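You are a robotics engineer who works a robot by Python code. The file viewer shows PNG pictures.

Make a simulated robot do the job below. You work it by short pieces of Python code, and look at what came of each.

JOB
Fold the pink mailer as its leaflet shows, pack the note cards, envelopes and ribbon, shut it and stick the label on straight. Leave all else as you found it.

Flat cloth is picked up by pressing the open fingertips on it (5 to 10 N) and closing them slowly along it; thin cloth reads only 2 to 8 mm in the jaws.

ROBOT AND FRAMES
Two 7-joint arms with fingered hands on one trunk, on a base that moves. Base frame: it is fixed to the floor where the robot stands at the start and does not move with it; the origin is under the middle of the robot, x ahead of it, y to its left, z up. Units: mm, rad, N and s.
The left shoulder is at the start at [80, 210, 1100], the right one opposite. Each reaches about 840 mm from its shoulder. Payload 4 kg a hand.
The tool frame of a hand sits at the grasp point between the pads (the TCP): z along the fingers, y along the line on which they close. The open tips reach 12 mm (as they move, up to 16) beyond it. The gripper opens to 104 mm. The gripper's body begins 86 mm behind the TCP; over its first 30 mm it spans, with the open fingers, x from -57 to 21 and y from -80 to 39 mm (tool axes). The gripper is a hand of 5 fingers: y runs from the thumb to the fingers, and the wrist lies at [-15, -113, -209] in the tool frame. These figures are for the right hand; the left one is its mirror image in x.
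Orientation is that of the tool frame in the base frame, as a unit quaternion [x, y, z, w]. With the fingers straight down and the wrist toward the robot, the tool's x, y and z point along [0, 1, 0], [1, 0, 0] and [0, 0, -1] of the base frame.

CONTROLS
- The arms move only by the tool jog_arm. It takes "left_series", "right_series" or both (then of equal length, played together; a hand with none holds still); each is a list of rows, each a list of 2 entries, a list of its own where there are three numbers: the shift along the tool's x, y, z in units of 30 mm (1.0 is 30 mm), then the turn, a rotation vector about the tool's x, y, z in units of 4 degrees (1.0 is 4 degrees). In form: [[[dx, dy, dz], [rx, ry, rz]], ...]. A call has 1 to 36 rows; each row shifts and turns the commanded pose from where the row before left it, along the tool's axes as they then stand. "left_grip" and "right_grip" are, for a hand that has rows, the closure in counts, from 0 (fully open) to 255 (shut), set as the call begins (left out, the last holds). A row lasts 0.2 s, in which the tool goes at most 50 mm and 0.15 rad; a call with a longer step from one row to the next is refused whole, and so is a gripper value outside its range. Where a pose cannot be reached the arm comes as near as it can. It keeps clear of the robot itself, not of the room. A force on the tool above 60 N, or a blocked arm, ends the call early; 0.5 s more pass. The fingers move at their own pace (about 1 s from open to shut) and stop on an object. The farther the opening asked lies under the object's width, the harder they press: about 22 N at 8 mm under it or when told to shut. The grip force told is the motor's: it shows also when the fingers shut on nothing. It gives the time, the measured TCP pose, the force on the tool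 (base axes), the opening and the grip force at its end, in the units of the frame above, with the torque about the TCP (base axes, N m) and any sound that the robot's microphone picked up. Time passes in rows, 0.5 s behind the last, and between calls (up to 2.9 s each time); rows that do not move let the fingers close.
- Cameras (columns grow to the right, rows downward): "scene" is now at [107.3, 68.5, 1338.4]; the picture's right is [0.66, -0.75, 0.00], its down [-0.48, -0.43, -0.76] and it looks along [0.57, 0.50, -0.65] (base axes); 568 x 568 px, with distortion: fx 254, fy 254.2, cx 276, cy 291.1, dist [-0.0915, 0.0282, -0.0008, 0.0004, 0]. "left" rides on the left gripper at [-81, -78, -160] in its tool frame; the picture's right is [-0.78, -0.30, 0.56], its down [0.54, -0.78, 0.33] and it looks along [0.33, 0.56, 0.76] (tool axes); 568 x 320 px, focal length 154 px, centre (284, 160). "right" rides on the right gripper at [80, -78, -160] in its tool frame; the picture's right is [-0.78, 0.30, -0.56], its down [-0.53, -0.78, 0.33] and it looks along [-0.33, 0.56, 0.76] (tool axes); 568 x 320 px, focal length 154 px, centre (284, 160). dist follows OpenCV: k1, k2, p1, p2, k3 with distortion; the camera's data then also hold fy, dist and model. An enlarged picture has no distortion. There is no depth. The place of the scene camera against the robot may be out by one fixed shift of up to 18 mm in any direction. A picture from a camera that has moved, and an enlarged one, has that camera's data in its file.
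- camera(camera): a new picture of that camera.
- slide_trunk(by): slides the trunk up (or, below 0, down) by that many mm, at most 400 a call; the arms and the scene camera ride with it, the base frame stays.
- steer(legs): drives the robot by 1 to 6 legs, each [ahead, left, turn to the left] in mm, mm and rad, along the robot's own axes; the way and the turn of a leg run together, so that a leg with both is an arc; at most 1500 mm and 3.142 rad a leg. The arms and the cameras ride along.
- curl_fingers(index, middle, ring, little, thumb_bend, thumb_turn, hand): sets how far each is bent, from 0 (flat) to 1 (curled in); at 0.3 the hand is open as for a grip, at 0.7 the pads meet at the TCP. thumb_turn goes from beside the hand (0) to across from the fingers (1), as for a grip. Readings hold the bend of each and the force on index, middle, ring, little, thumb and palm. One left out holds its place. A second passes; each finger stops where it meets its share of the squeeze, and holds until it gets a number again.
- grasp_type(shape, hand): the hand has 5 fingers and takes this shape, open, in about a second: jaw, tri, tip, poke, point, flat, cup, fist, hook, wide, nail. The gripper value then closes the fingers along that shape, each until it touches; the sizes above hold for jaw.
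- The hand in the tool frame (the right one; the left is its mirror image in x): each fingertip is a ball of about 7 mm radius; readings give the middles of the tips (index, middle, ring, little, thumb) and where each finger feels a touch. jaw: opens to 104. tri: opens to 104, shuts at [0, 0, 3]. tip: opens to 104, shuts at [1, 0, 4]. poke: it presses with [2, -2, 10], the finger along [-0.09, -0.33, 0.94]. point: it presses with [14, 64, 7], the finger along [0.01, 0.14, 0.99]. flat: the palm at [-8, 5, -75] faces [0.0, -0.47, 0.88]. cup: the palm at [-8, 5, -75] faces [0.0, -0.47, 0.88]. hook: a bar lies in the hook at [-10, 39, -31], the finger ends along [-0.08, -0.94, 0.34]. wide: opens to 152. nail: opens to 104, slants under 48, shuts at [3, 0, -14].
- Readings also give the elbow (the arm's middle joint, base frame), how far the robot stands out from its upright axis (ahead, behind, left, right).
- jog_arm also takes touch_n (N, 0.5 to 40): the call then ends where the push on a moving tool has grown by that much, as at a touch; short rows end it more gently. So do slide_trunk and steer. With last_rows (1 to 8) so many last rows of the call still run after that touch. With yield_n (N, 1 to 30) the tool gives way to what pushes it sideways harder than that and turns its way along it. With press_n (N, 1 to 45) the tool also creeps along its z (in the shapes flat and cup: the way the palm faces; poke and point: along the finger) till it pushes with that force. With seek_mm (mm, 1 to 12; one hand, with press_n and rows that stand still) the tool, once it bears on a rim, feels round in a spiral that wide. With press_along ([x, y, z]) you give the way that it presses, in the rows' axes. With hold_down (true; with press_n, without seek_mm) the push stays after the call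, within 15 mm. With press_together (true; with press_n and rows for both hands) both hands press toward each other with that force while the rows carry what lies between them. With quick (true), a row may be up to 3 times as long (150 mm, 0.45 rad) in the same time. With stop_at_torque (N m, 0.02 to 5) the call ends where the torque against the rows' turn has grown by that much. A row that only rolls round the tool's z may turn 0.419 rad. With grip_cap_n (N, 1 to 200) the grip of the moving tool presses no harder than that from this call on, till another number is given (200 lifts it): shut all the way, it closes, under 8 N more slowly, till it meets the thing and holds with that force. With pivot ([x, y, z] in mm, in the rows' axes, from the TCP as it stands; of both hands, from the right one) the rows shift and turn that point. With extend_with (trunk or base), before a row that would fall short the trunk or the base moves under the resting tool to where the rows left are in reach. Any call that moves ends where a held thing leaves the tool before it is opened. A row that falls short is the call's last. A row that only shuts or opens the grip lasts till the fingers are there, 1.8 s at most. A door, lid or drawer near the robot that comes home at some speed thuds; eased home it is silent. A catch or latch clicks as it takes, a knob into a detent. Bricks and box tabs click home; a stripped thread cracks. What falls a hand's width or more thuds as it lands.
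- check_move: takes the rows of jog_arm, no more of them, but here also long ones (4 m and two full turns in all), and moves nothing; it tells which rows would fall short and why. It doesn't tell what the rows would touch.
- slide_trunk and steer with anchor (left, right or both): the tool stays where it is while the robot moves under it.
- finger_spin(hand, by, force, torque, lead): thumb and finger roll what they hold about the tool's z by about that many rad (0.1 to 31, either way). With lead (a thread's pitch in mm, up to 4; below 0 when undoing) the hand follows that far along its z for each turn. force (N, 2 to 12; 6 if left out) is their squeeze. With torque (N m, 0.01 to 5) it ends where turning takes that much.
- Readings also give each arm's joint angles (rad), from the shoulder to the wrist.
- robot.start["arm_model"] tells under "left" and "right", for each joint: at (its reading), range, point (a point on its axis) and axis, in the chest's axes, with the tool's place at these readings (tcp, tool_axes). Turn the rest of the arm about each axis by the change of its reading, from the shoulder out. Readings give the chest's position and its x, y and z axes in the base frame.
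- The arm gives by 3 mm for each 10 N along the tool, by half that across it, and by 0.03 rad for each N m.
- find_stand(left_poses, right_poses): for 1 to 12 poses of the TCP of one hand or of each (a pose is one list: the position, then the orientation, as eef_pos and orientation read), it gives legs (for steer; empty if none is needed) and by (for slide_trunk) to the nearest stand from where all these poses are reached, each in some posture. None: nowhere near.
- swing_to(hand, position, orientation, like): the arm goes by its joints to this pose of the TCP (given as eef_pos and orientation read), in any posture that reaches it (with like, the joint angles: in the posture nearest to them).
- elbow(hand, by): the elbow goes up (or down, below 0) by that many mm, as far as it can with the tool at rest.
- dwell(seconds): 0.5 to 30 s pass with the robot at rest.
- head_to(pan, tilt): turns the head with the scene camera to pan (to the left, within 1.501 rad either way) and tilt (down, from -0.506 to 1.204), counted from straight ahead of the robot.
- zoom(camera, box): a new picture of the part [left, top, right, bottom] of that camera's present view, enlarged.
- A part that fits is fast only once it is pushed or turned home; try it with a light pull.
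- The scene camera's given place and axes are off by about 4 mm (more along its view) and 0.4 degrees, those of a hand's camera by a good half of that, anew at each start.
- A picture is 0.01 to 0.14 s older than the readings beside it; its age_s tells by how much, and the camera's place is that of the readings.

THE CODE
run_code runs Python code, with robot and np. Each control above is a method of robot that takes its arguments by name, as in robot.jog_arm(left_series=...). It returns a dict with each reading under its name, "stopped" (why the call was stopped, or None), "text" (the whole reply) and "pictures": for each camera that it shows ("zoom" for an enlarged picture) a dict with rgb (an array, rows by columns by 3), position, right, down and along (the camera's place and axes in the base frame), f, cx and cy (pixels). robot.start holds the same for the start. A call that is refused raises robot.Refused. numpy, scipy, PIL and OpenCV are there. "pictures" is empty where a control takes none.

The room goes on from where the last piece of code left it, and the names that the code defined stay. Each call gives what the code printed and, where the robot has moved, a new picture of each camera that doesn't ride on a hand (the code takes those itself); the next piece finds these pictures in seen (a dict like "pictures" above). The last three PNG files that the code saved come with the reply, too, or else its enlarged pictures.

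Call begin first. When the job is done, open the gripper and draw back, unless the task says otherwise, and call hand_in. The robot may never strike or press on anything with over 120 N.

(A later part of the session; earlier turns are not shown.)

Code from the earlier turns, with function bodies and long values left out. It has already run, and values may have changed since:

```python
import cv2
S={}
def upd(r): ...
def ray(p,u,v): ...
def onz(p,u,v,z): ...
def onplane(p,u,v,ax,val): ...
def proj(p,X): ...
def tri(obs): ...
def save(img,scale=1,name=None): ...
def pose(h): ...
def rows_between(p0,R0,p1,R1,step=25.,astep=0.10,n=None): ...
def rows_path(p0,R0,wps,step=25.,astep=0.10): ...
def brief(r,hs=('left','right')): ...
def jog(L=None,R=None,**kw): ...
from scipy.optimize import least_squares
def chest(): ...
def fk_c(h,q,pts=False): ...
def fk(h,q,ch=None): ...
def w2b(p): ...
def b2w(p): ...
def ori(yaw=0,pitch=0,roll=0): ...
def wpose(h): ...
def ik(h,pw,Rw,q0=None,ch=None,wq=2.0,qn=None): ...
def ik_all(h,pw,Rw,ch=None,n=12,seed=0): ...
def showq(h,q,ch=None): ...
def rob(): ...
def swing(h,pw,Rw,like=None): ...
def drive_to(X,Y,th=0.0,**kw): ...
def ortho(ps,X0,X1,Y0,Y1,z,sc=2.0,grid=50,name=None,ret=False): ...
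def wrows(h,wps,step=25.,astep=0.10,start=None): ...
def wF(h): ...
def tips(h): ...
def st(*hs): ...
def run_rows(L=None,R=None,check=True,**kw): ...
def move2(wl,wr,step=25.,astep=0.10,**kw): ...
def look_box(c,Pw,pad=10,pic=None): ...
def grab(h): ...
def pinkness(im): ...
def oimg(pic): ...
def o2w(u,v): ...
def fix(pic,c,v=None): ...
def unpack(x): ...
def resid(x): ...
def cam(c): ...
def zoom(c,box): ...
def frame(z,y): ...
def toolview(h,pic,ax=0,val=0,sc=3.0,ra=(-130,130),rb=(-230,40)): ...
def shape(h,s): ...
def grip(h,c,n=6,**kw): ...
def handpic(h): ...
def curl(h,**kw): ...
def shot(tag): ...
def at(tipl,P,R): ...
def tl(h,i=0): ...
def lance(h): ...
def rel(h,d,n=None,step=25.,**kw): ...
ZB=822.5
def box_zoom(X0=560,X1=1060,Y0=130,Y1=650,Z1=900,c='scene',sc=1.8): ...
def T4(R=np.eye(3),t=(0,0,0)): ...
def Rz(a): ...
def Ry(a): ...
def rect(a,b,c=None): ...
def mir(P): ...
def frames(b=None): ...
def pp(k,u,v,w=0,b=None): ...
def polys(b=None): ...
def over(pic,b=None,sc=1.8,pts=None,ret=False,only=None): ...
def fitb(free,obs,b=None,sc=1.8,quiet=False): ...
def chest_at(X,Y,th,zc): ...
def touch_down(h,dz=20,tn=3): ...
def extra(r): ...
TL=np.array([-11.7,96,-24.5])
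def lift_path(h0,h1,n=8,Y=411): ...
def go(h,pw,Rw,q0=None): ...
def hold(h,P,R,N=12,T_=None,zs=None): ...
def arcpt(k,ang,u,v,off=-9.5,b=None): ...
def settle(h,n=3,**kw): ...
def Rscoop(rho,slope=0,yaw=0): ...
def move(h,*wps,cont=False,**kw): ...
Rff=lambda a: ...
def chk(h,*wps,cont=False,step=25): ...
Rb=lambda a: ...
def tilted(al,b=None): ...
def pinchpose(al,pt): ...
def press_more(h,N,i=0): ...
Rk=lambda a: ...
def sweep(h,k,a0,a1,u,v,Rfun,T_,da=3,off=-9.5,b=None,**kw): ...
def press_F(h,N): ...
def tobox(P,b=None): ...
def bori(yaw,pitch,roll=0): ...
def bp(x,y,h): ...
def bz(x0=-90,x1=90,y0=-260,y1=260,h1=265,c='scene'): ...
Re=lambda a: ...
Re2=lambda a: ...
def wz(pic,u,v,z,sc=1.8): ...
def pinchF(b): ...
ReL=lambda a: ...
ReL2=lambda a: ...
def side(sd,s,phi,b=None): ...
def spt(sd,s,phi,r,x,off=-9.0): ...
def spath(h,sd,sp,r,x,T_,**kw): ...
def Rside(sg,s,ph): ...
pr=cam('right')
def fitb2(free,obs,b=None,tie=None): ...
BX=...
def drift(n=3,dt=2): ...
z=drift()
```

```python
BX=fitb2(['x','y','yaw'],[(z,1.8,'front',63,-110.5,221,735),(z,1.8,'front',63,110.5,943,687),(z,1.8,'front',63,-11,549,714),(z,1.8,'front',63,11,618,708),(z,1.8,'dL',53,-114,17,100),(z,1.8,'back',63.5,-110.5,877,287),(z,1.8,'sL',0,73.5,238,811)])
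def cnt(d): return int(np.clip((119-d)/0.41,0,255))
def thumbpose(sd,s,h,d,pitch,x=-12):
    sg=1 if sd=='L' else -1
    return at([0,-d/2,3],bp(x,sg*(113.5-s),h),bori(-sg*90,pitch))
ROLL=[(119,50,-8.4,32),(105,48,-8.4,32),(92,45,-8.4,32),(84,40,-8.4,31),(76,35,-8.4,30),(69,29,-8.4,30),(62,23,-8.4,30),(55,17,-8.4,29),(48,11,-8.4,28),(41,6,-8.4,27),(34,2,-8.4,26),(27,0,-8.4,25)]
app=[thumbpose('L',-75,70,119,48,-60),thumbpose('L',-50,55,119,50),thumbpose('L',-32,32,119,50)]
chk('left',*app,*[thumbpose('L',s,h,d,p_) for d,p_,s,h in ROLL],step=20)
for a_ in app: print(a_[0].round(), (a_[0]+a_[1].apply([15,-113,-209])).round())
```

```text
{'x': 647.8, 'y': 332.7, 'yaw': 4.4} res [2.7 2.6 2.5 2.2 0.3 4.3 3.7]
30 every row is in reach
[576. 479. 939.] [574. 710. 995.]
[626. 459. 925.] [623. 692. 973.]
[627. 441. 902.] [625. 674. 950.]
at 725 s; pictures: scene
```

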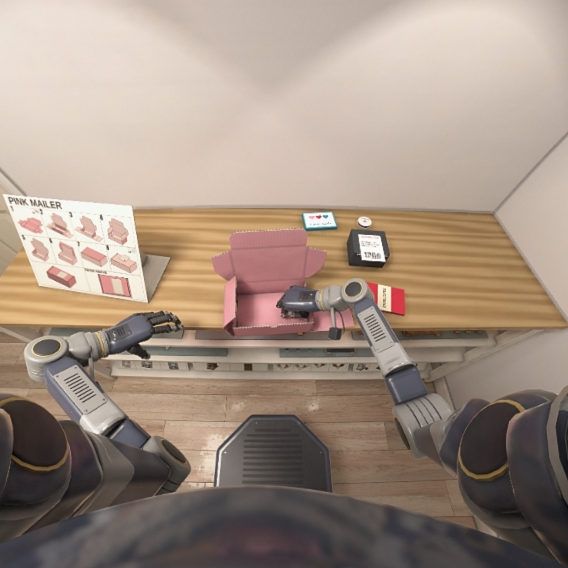

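```python
move('left',app[0],step=20); move('left',*app[1:],step=10,touch_n=3); st('left'); print([tobox(t).round() for t in tips('left')])
move('left',thumbpose('L',-20,30,119,50),thumbpose('L',-8.4,32,119,50),step=3); st(); print([tobox(t).round() for t in tips('left')])
z=bz(-90,110,-60,260,140); over(z,side('L',90,63))
pl=cam('left'); over(pl,side('L',90,63),2)
pr=cam('right'); over(pr,side('L',90,63),2)
```

```text
left: p=[626.3 440.2 901.5] z=[ 0.06 -0.76 -0.65] y=[ 0.05 -0.64  0.76] F=[-0.1 -0.2  0. ] w=101.6 q=[ 0.4   0.41 -0.11  0.84  1.48 -1.78 -1.91] ff=[0.0, 0.1, 0.1, 0.1, 0.0, 0.0]
[array([-19.,  68., 123.]), array([ -1.,  68., 122.]), array([ 14.,  69., 125.]), array([ 29.,  87., 131.]), array([-13., 147.,  32.])]
 left: p=[627.4 420.2 902.9] z=[ 0.06 -0.76 -0.64] y=[ 0.04 -0.64  0.77] F=[0.1 0.9 0.1] w=99.9 q=[ 0.35  0.4  -0.11  0.86  1.5  -1.73 -1.91] ff=[0.1, 0.1, 0.1, 0.0, 1.5, 0.1]
 right: p=[631.5 293.4 830.8] z=[ 0.08  0.31 -0.95] y=[0.23 0.92 0.32] F=[-0.3 -3.1 13.7] w=0.0 q=[ 0.68  0.34 -0.96  1.21  1.25 -1.11 -1.45] ff=[13.2, 0.1, 0.0, 0.0, 0.0, 0.0]
[array([-20.,  49., 125.]), array([ -2.,  48., 123.]), array([ 13.,  49., 127.]), array([ 28.,  67., 132.]), array([-14., 126.,  34.])]
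at 734 s; pictures: scene, im0094.png, im0095.png, im0096.png
```

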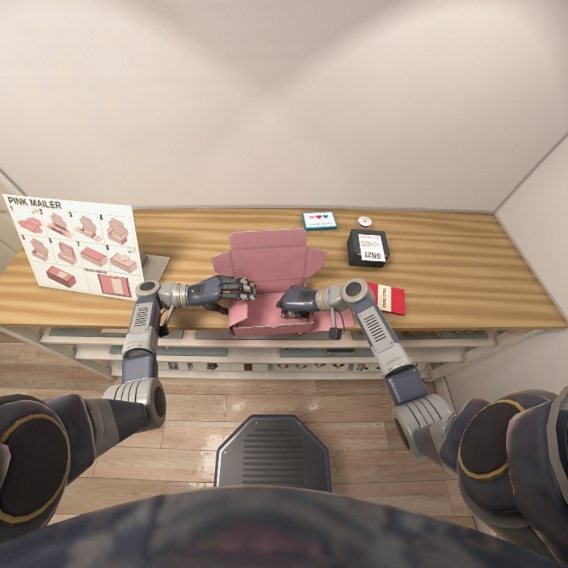

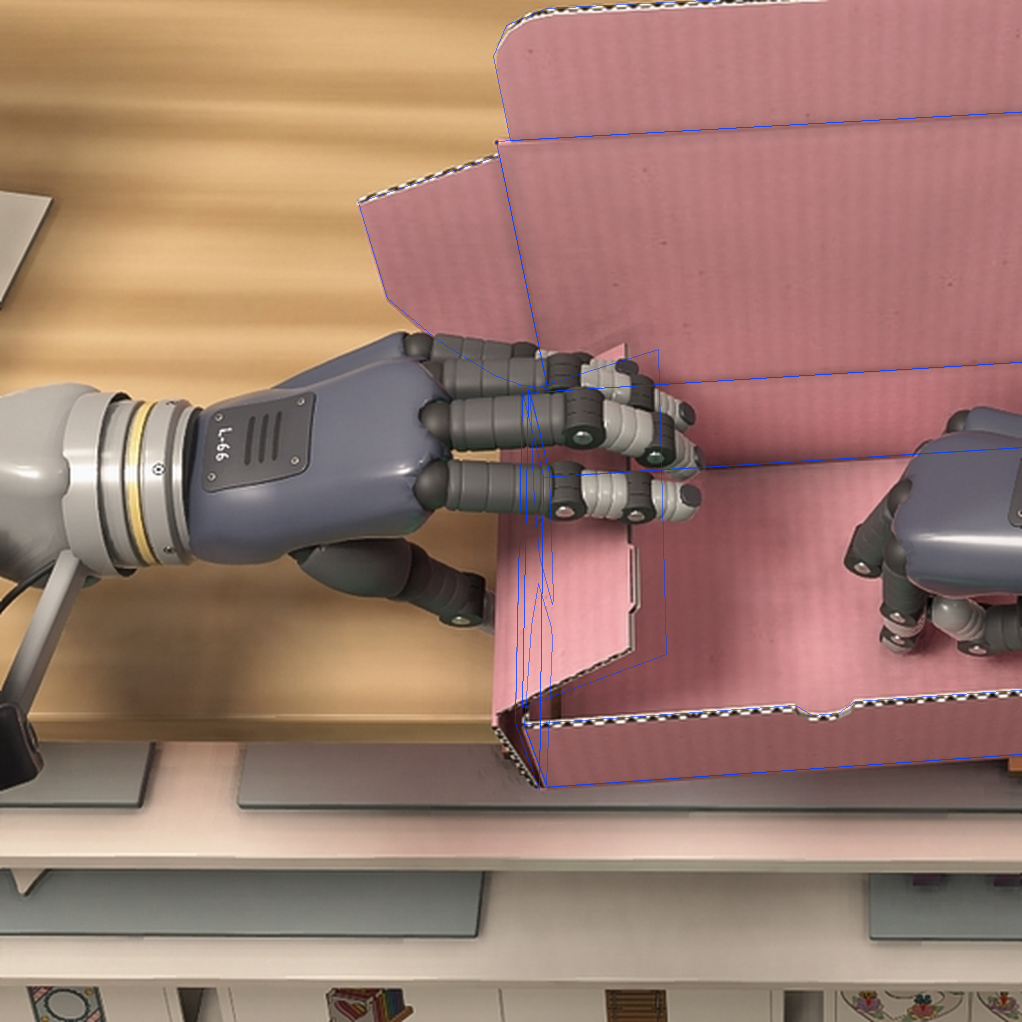

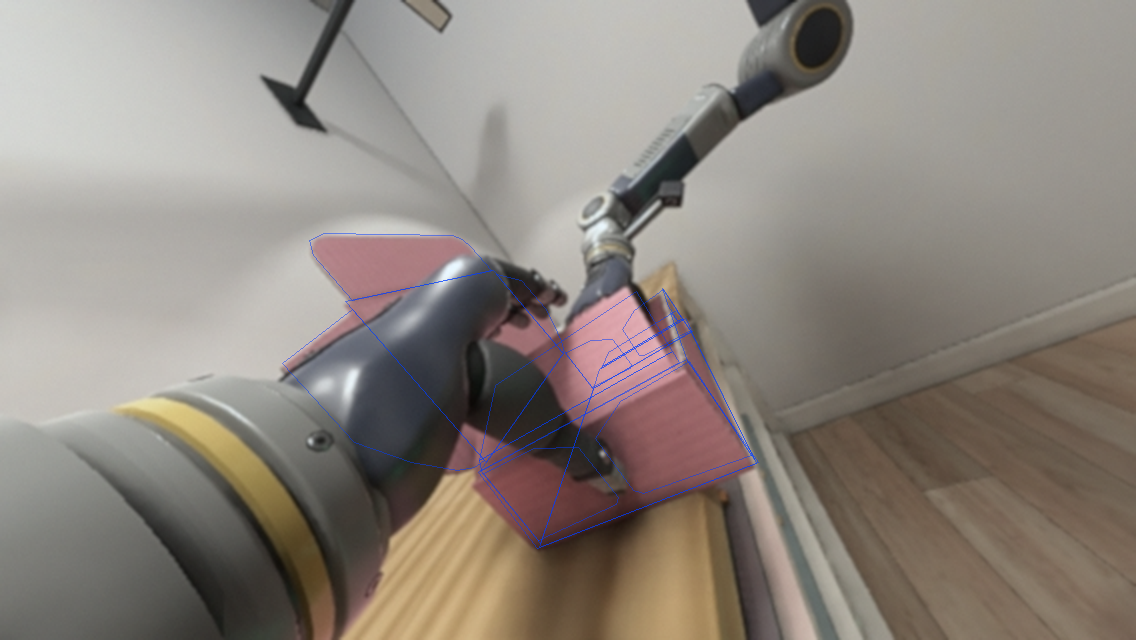

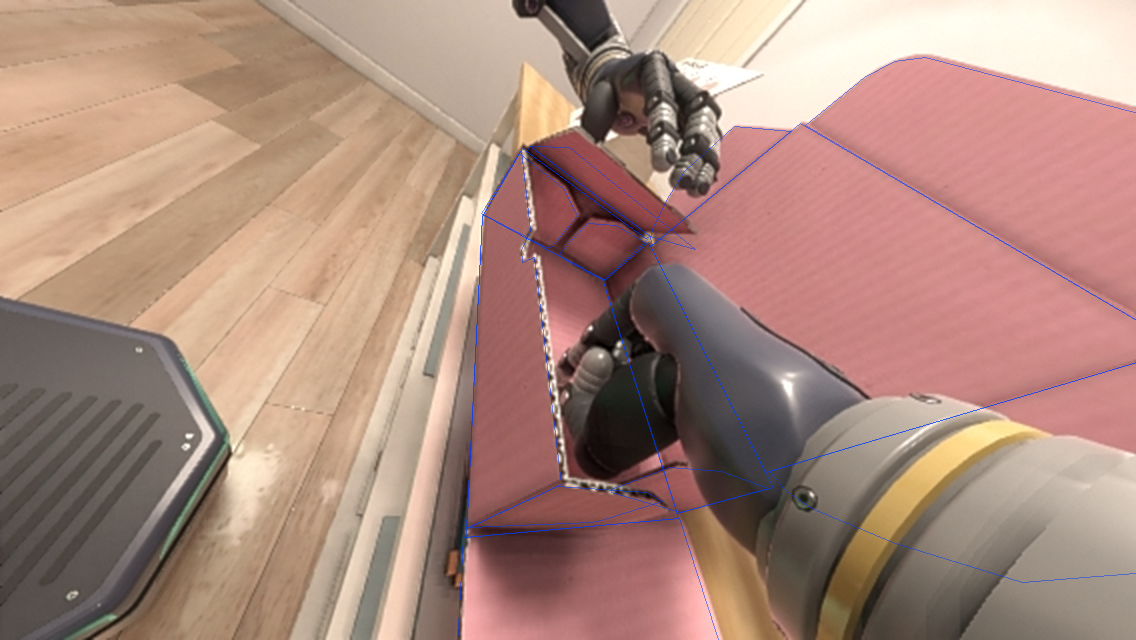

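```python
ROLL=[(119,55,-8.4,32),(106,55,-8.4,32),(94,55,-8.4,32),(83,53,-8.4,31),(79,46,-8.4,30),(75,39,-8.4,30),(68,30,-8.4,30),(61,22,-8.4,30),(54,15,-8.4,29),(47,9,-8.4,28),(40,4,-8.4,27),(33,1,-8.4,26),(27,0,-8.4,25)]
def rollstep(h,sd,i,ds=0,cap=15):
    d,p_,s,hh=ROLL[i]
    r=move(h,thumbpose(sd,s+ds,hh,d,p_),step=4,astep=0.04,cont=True,**{h+'_grip':cnt(d)},grip_cap_n=cap)
    t=tips(h); print(i,d,'thumb',tobox(t[4]).round(),'mid',tobox(t[1]).round(),'ff',S[h+'_finger forces'],'F',wF(h).round(1),r['stopped'] or '')
    return r
for i in range(0,6): rollstep('left','L',i,ds=3.5)
z=bz(-90,110,-60,260,140); over(z,side('L',90,90))
pr=cam('right'); over(pr,side('L',90,90),2)
```

```text
0 119 thumb [-11. 122.  33.] mid [ -0.  52. 129.] ff [0.1, 0.0, 0.0, 0.1, 2.1, 0.0] F [ 0.1  2.8 -0.5] 
1 106 thumb [-11. 121.  29.] mid [ -1.  58. 116.] ff [0.0, 0.1, 0.0, 0.0, 1.9, 0.1] F [-0.3  1.8 -0.8] 
2 94 thumb [-12. 122.  30.] mid [ -1.  66. 109.] ff [0.0, 0.1, 0.0, 0.0, 2.8, 0.1] F [-1.1  2.3 -2.5] 
3 83 thumb [-13. 122.  28.] mid [ -2.  70. 100.] ff [0.3, 0.0, 0.0, 0.1, 3.1, 0.0] F [0.3 2.7 0.6] 
4 79 thumb [-12. 122.  31.] mid [-1. 68. 86.] ff [0.8, 0.1, 0.0, 0.0, 4.4, 0.1] F [-1.1  4.9  1.1] 
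5 75 thumb [-12. 122.  31.] mid [-0. 63. 78.] ff [0.6, 0.5, 0.0, 0.0, 0.7, 0.1] F [0.8 1.8 1.6]
at 740 s; pictures: scene, im0097.png, im0098.png
```

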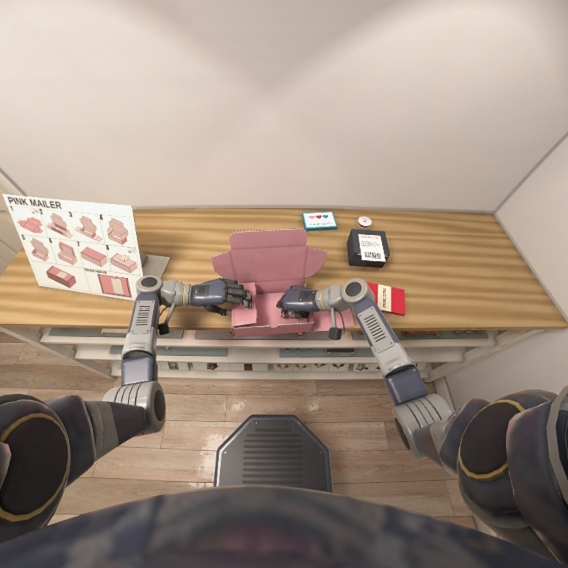

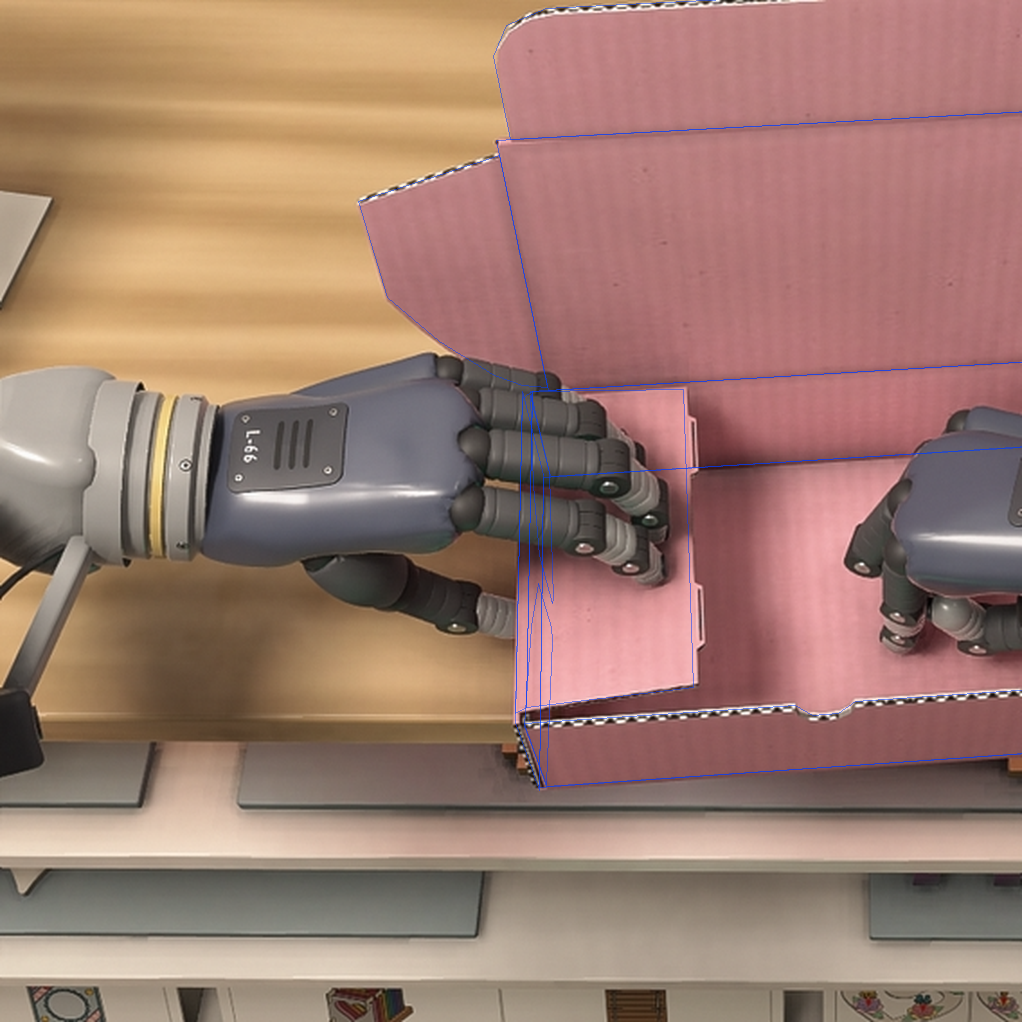

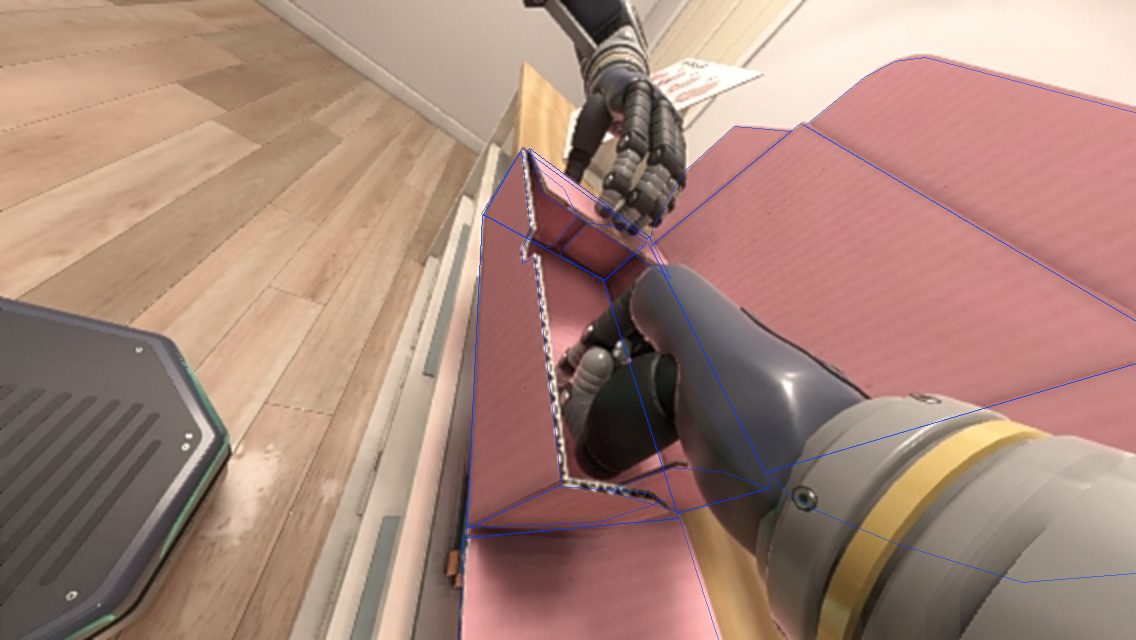

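```python
for i in range(6,12): rollstep('left','L',i,ds=3.5)
z=bz(-90,110,-60,260,140); over(z,side('L',90,165))
pr=cam('right'); save(zoom('right',[230,60,350,170]),1.6)
```

```text
6 68 thumb [-11. 122.  31.] mid [-1. 62. 63.] ff [1.3, 0.3, 0.1, 0.0, 3.7, 0.0] F [0.1 2.9 0.5] 
7 61 thumb [-11. 122.  30.] mid [-1. 65. 51.] ff [1.5, 0.2, 0.2, 0.0, 3.3, 0.1] F [-0.1  2.4  2.3] 
8 54 thumb [-11. 121.  30.] mid [-2. 68. 43.] ff [2.0, 0.3, 0.1, 0.1, 4.2, 0.0] F [0.  2.4 4.1] 
9 47 thumb [-12. 122.  29.] mid [-0. 74. 36.] ff [2.7, 0.3, 0.4, 0.0, 3.0, 0.0] F [-0.5  1.7  4. ] 
10 40 thumb [-12. 121.  28.] mid [-1. 85. 29.] ff [3.2, 0.3, 0.0, 0.1, 9.1, 0.0] F [-0.6  5.3  4.2] 
11 33 thumb [-14. 120.  29.] mid [-2. 87. 28.] ff [7.7, 2.4, 0.1, 0.0, 10.7, 0.0] F [0.7 0.2 5.9]
at 747 s; pictures: scene, im0099.png, im0100.png
```

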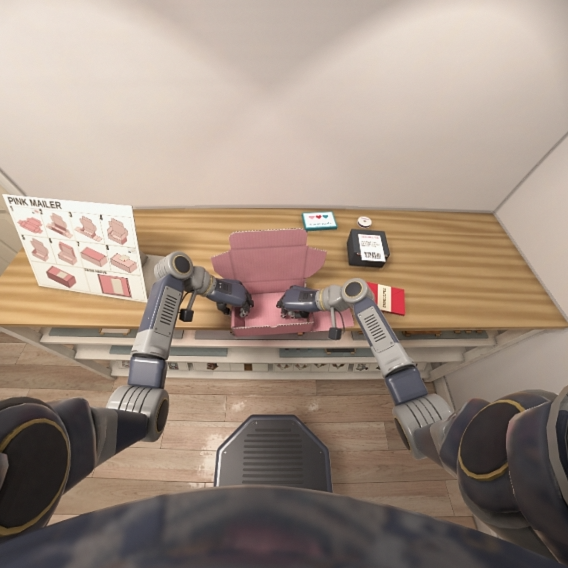

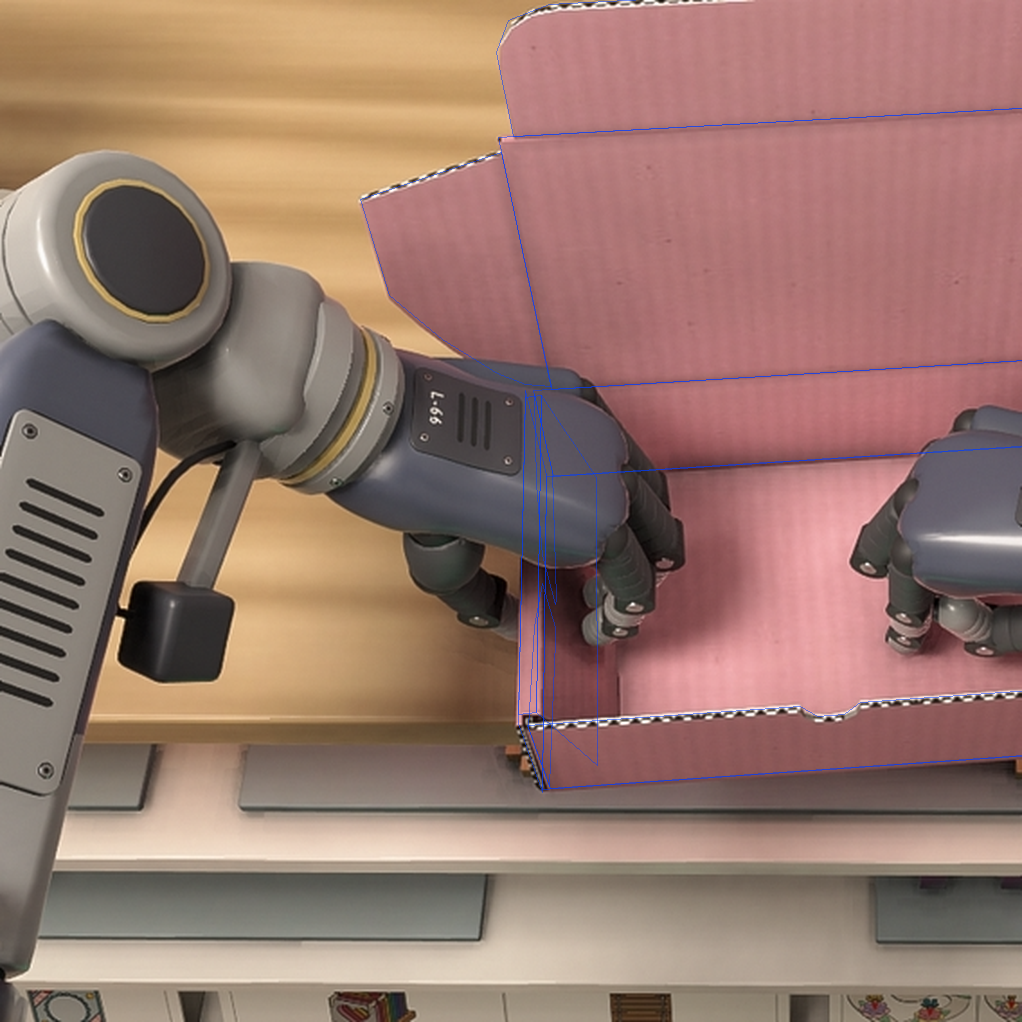

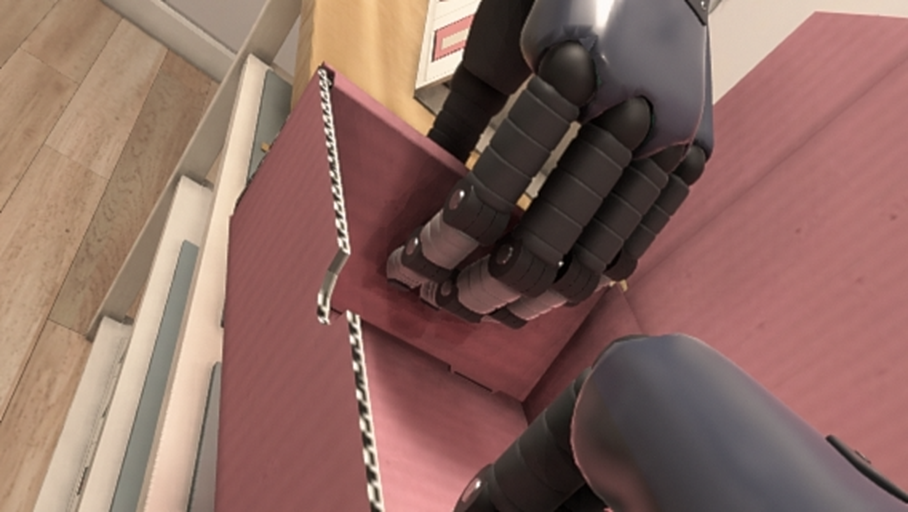

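```python
r=rollstep('left','L',12,ds=3.5,cap=22); print(r['text'][-300:])
r=move('left',thumbpose('L',-8.4+3,24,23,0),step=2,cont=True,left_grip=245); t=tips('left'); print(tobox(t[4]).round(),tobox(t[0]).round(),S['left_finger forces'],wF('left'),S['left_gripper_width'])
r=grip('left',255,n=5); t=tips('left'); print(tobox(t[4]).round(),tobox(t[0]).round(),S['left_finger forces'],wF('left'),S['left_gripper_width'])
z=bz(-90,110,-60,260,140); over(z,side('L',90,180))
save(zoom('right',[230,60,350,170]),1.6)
```

```text
12 27 thumb [-12. 121.  29.] mid [-1. 89. 28.] ff [13.9, 5.9, 1.6, 0.0, 17.5, 0.0] F [ 0.6 -1.8  9.4] 
 of: [2.094, -4.363]
trunk travel left (down, up): [-685.0, 155.0]
robot x, y, heading: [79.3, 364.9, 0.264]
stands out: [518.0, 270.0, 289.0, 342.0]
chest position: [79.6, 364.8, 1309.1]
chest axes: [[0.964, 0.266, -0.0003], [-0.266, 0.964, 0.001], [0.0006, -0.0008, 1.0]]
head pan, tilt: [0.0, 1.0]
[-12. 122.  29.] [-17.  91.  28.] [15.1, 6.5, 1.5, 0.0, 16.5, 0.0] [-0.19 -4.1  10.  ] 19.8
[-12. 122.  29.] [-17.  91.  28.] [15.0, 6.7, 1.6, 0.0, 16.7, 0.0] [ 1.44 -3.82 10.1 ] 19.3
at 750 s; pictures: scene, im0101.png, im0102.png
```

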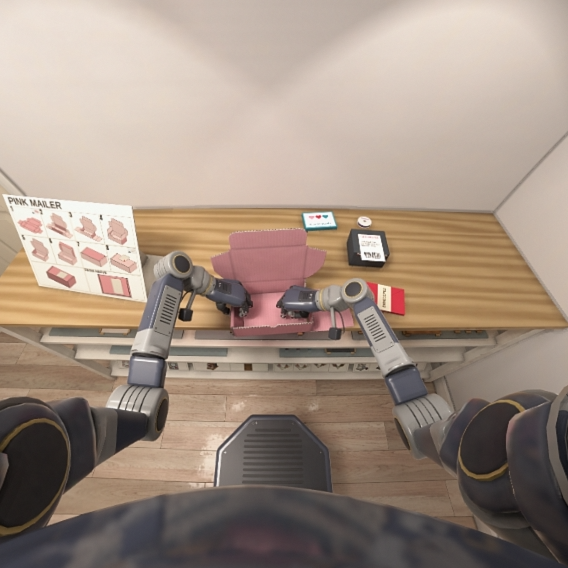

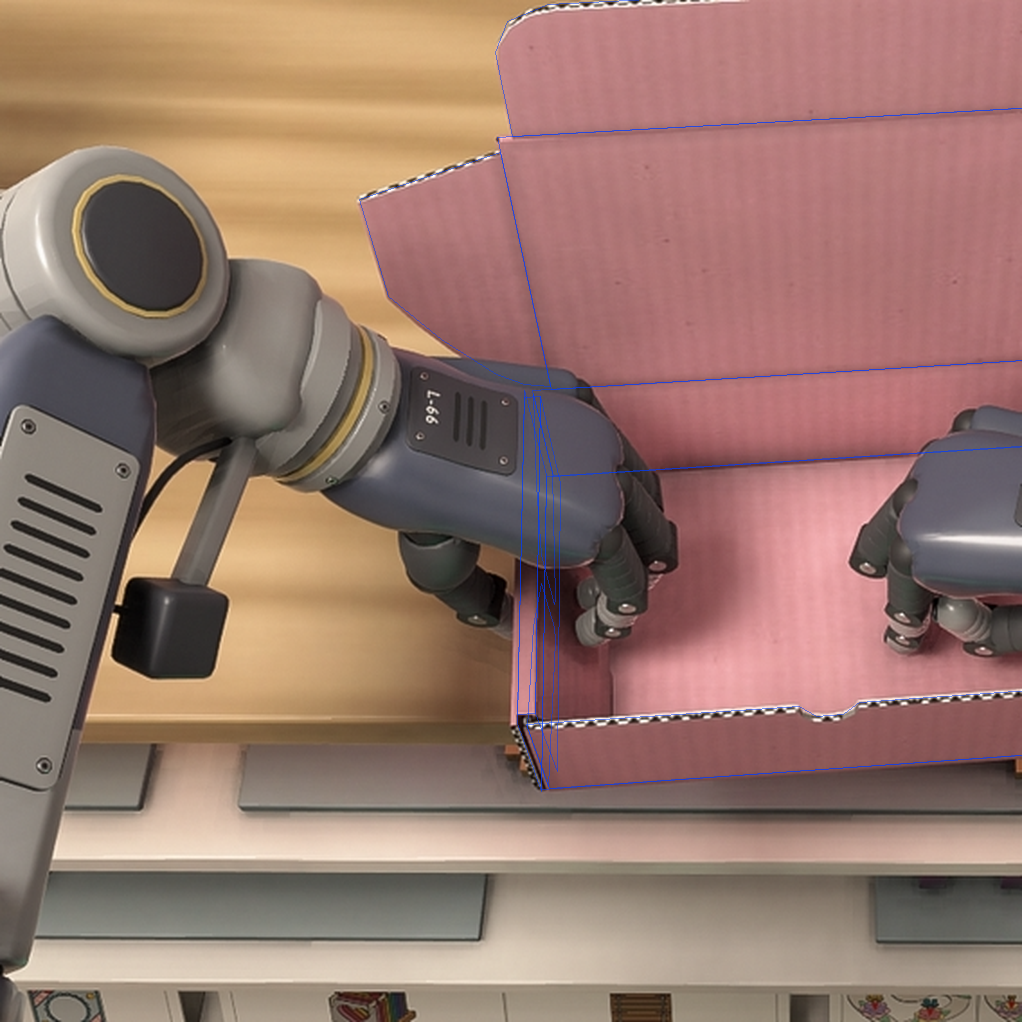

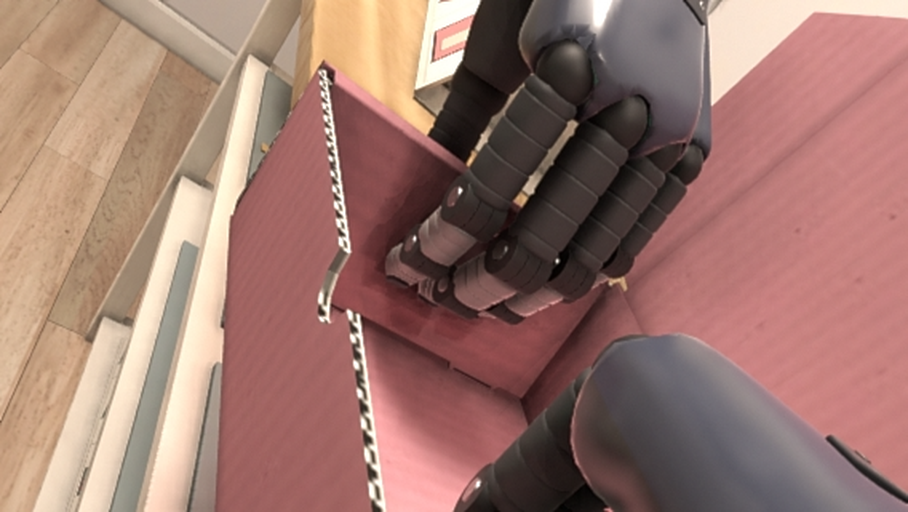

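```python
za=look_box('scene',[bp(x,y,h) for x in(-80,-30) for y in(70,130) for h in(0,70)],2); over(za,side('L',88,160),only=['sL','tL','iL','front'])
zb_=look_box('left',[bp(x,y,h) for x in(-80,-50) for y in(100,120) for h in(0,70)],4); over(zb_,side('L',88,160),only=['sL','tL','iL','front'])
zc=look_box('right',[bp(x,y,h) for x in(-80,80) for y in(80,115) for h in(0,70)],2); over(zc,side('L',88,160),only=['sL','tL','iL'])
```

```text
at 750 s; pictures: im0103.png, im0104.png, im0105.png
```

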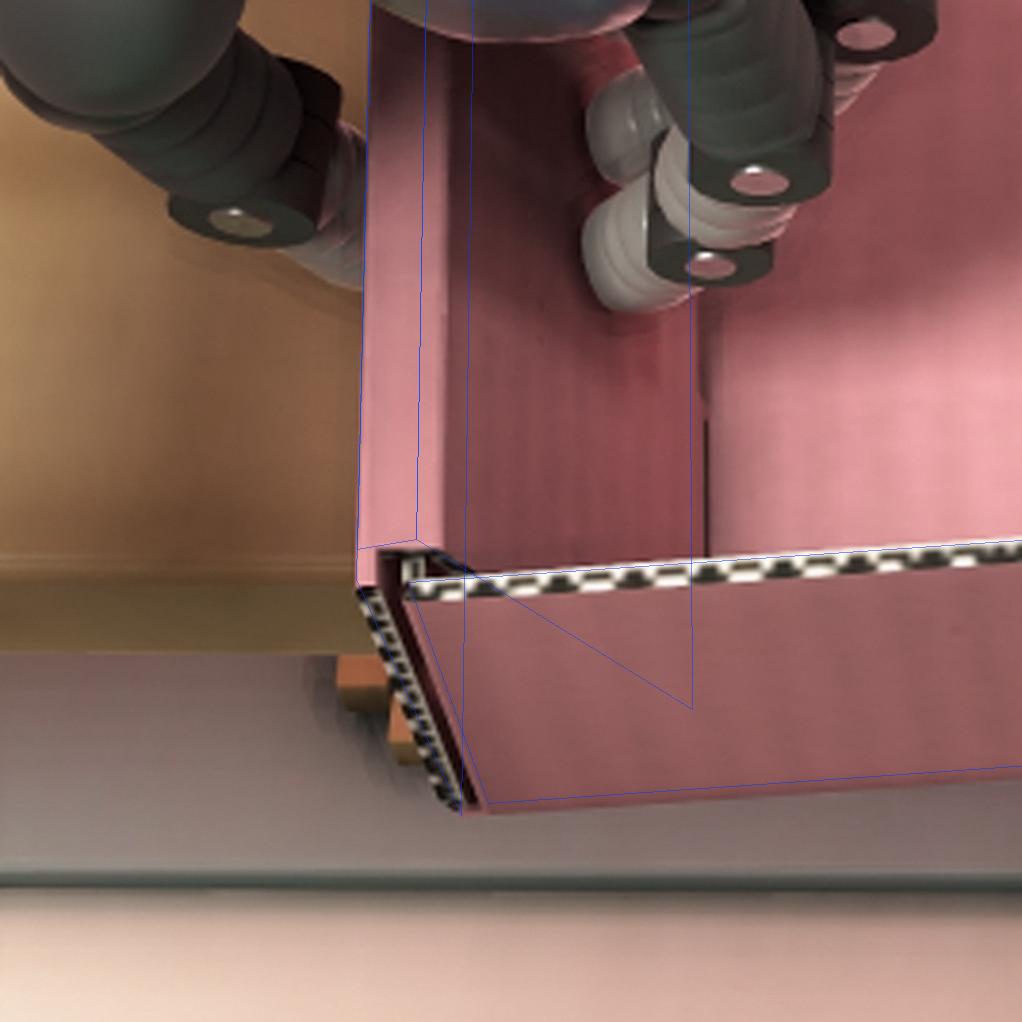

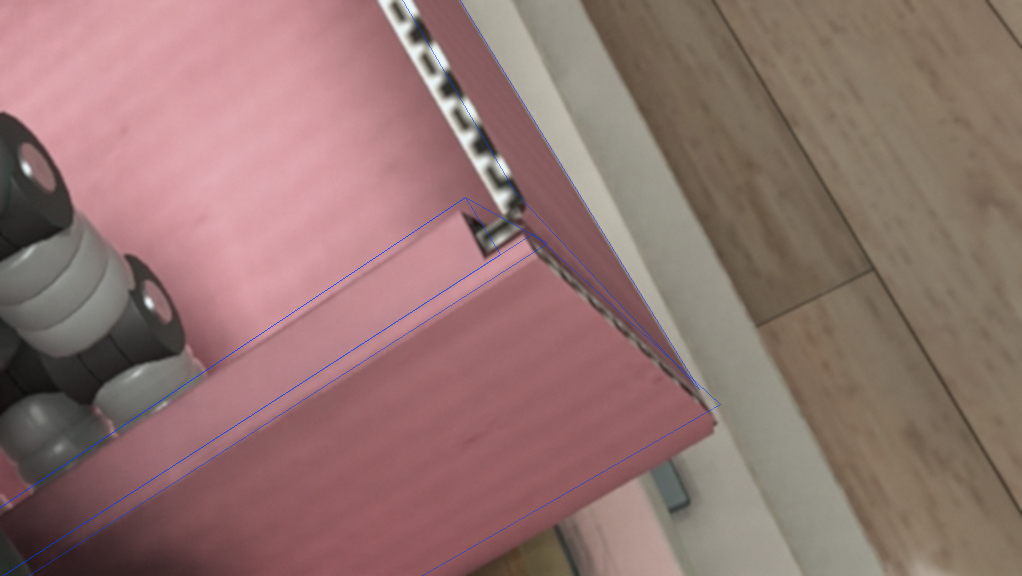

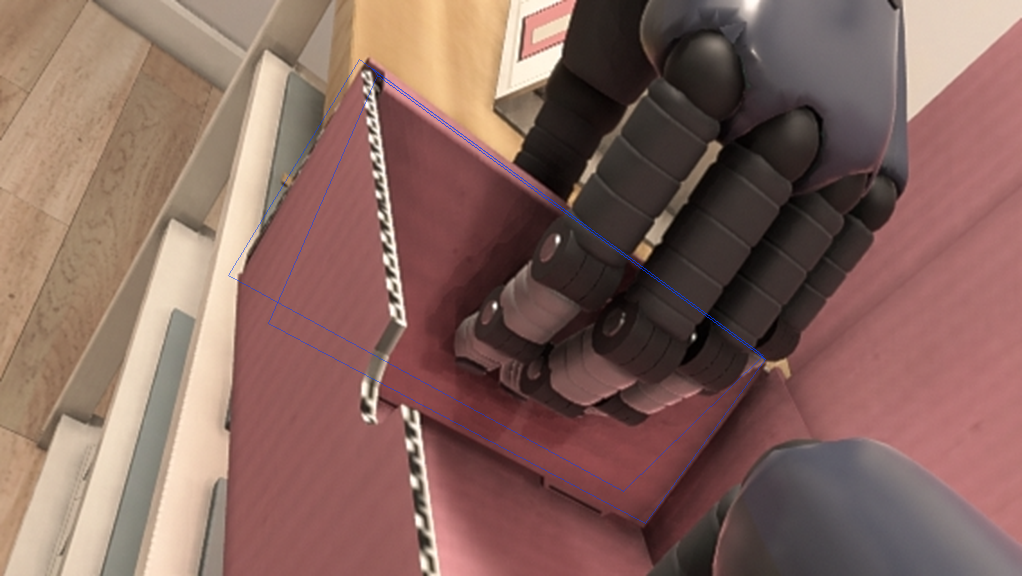

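```python
def rep(h):
    t=tips(h); print('thumb',tobox(t[4]).round(1),'idx',tobox(t[0]).round(1),S[h+'_finger forces'],wF(h).round(1),'w',S[h+'_gripper_width'])
for hh,pt in((27,3),(29,7),(29,12)):
    r=move('left',(thumbpose('L',-8.4+5,hh,23,0)[0],bori(-90,pt)),step=1.5,astep=0.03,cont=True); rep('left')
zc=look_box('right',[bp(x,y,h) for x in(-80,80) for y in(80,115) for h in(0,70)],2); over(zc,side('L',90,180),only=['sL','tL','iL'])
```

```text
thumb [-13.2 120.5  29. ] idx [-17.4  91.3  29.3] [12.0, 5.1, 1.5, 0.0, 16.7, 0.0] [ 1.4 -2.6  3.7] w 19.3
thumb [-13.3 120.2  29.4] idx [-18.9  92.3  32.1] [10.3, 4.5, 1.5, 0.0, 16.0, 0.0] [ 1.6 -1.1  1.9] w 19.1
thumb [-12.1 120.4  27.7] idx [-17.7  92.9  32.7] [9.3, 4.2, 1.8, 0.4, 17.2, 0.0] [ 0.2 -0.1 -0.1] w 19.1
at 753 s; pictures: scene, im0106.png
```

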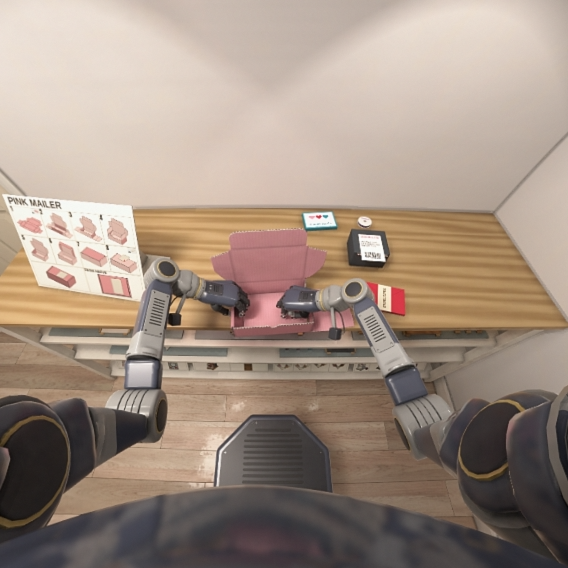

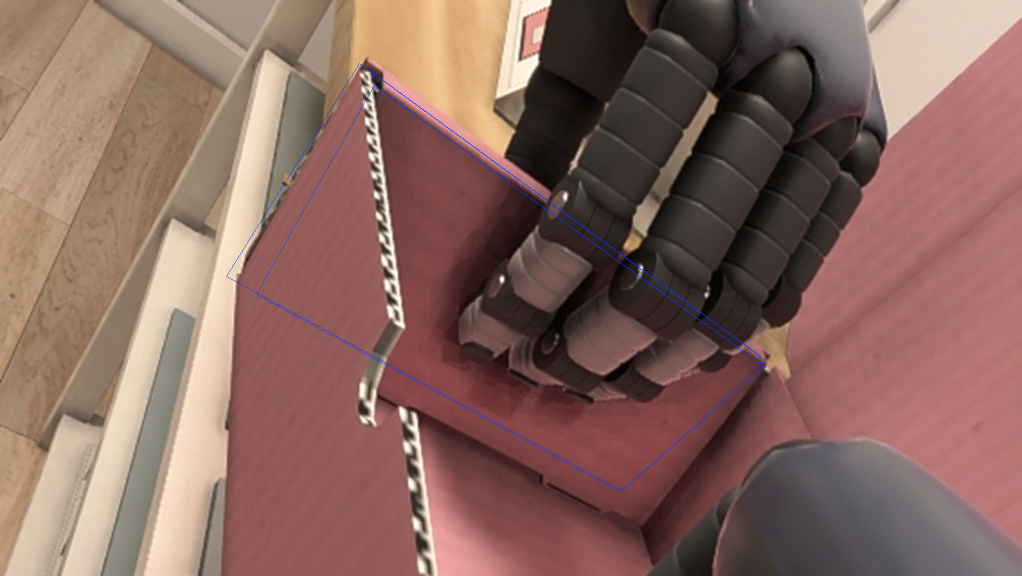

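```python
zc=look_box('right',[bp(x,y,h) for x in(15,72) for y in(80,100) for h in(0,15)],1); save(zc,1.8)
za=look_box('scene',[bp(x,y,h) for x in(-75,-40) for y in(80,120) for h in(0,66)],0); save(za,1.6)
zb_=look_box('left',[bp(x,y,h) for x in(-76,-62) for y in(102,118) for h in(55,68)],2); save(zb_,1.6)
print(zc['f'],za['f'],zb_['f'],tobox(b2w(zb_['position'])),tobox(b2w(zc['position'])))
```

```text
1968.8 3635.9 1640.6 [-89.9  218.21 171.09] [-134.34 -129.21  136.24]
at 753 s; pictures: im0107.png, im0108.png, im0109.png
```

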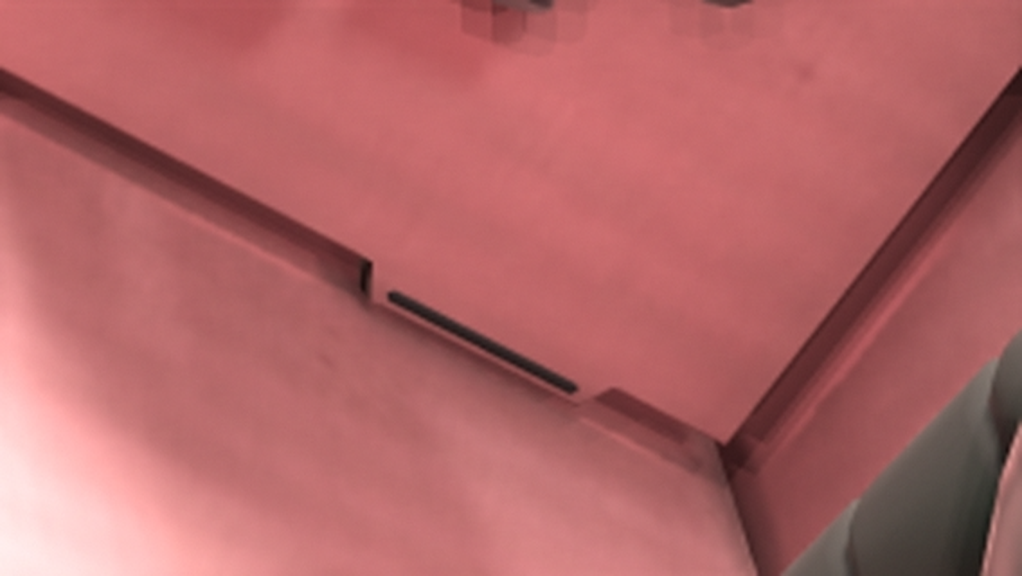

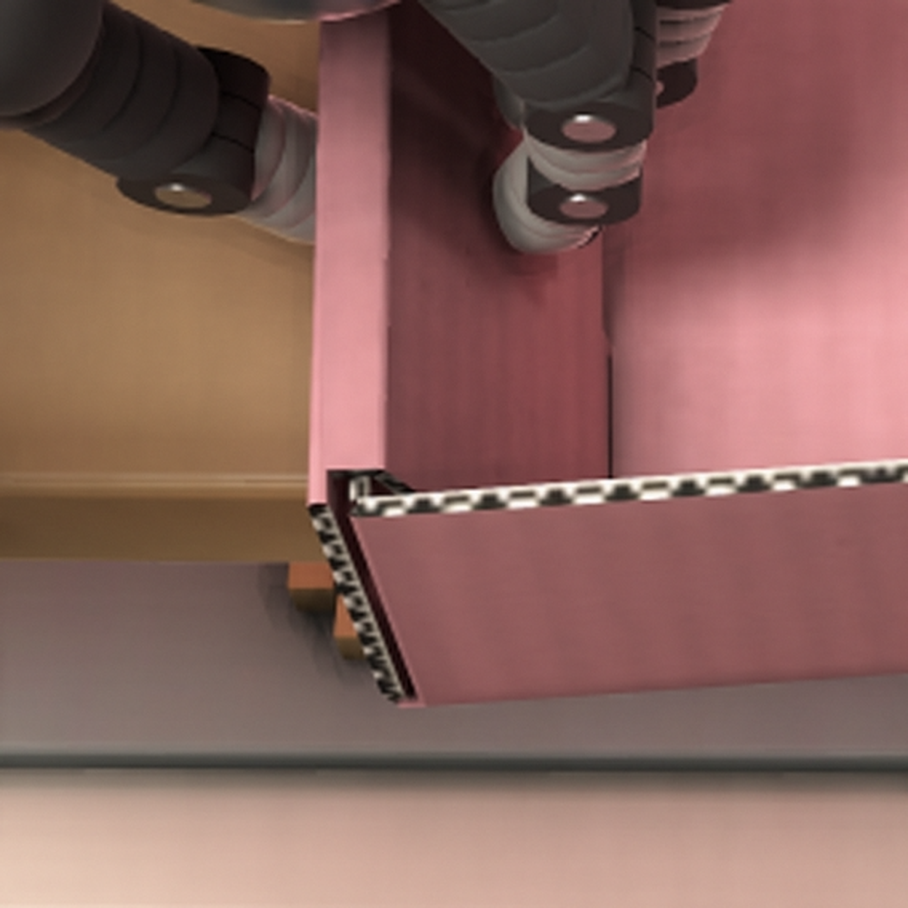

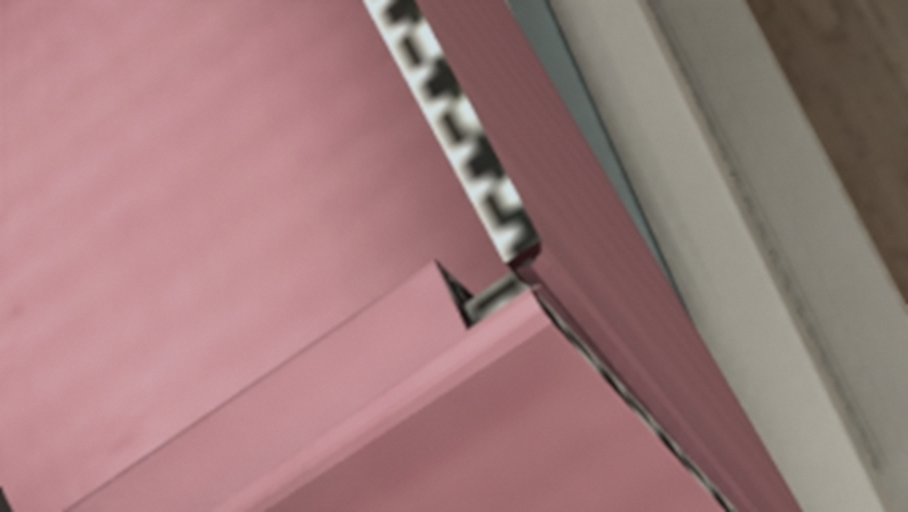

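```python
r=move('left',thumbpose('L',-8.4+3,29,46,6),step=2,astep=0.03,cont=True,left_grip=cnt(46)); rep('left')
r=move('left',thumbpose('L',-8.4+3,12,46,0),step=3,astep=0.03,cont=True); rep('left')
r=move('left',thumbpose('L',-8.4+3,11,38,0),step=2,astep=0.03,cont=True,left_grip=cnt(38),grip_cap_n=200); rep('left')
r=move('left',thumbpose('L',-8.4+3,11,32,3),step=2,astep=0.03,cont=True,left_grip=255); rep('left')
r=grip('left',255,n=4); rep('left')
zc=look_box('right',[bp(x,y,h) for x in(-80,80) for y in(80,115) for h in(0,70)],2); over(zc,side('L',90,180),only=['sL','tL','iL'])
```

```text
thumb [-11.9 122.6  29.3] idx [-18.3  72.1  33.6] [0.0, 0.3, 0.5, 0.0, 2.2, 0.1] [ 0.5  1.1 -0.9] w 35.5
thumb [-12.6 122.5  11.5] idx [-18.3  78.2  11.6] [0.0, 0.1, 0.8, 0.0, 3.1, 0.0] [0.5 3.  3.5] w 31.2
thumb [-12.9 121.4  11.1] idx [-18.4  84.2  10.9] [3.2, 1.4, 1.7, 0.0, 8.2, 0.0] [0.1 1.2 4.8] w 23.9
thumb [-11.7 121.7  10.7] idx [-17.5  90.4  11.2] [7.2, 2.7, 2.8, 0.0, 17.1, 0.1] [-0.7  3.2  0.1] w 21.1
thumb [-11.6 122.1  10.6] idx [-16.4  91.3  12.6] [6.8, 2.3, 2.5, 0.1, 16.7, 0.0] [-1.6  4.4 -0.8] w 20.0
at 759 s; pictures: scene, im0110.png
```

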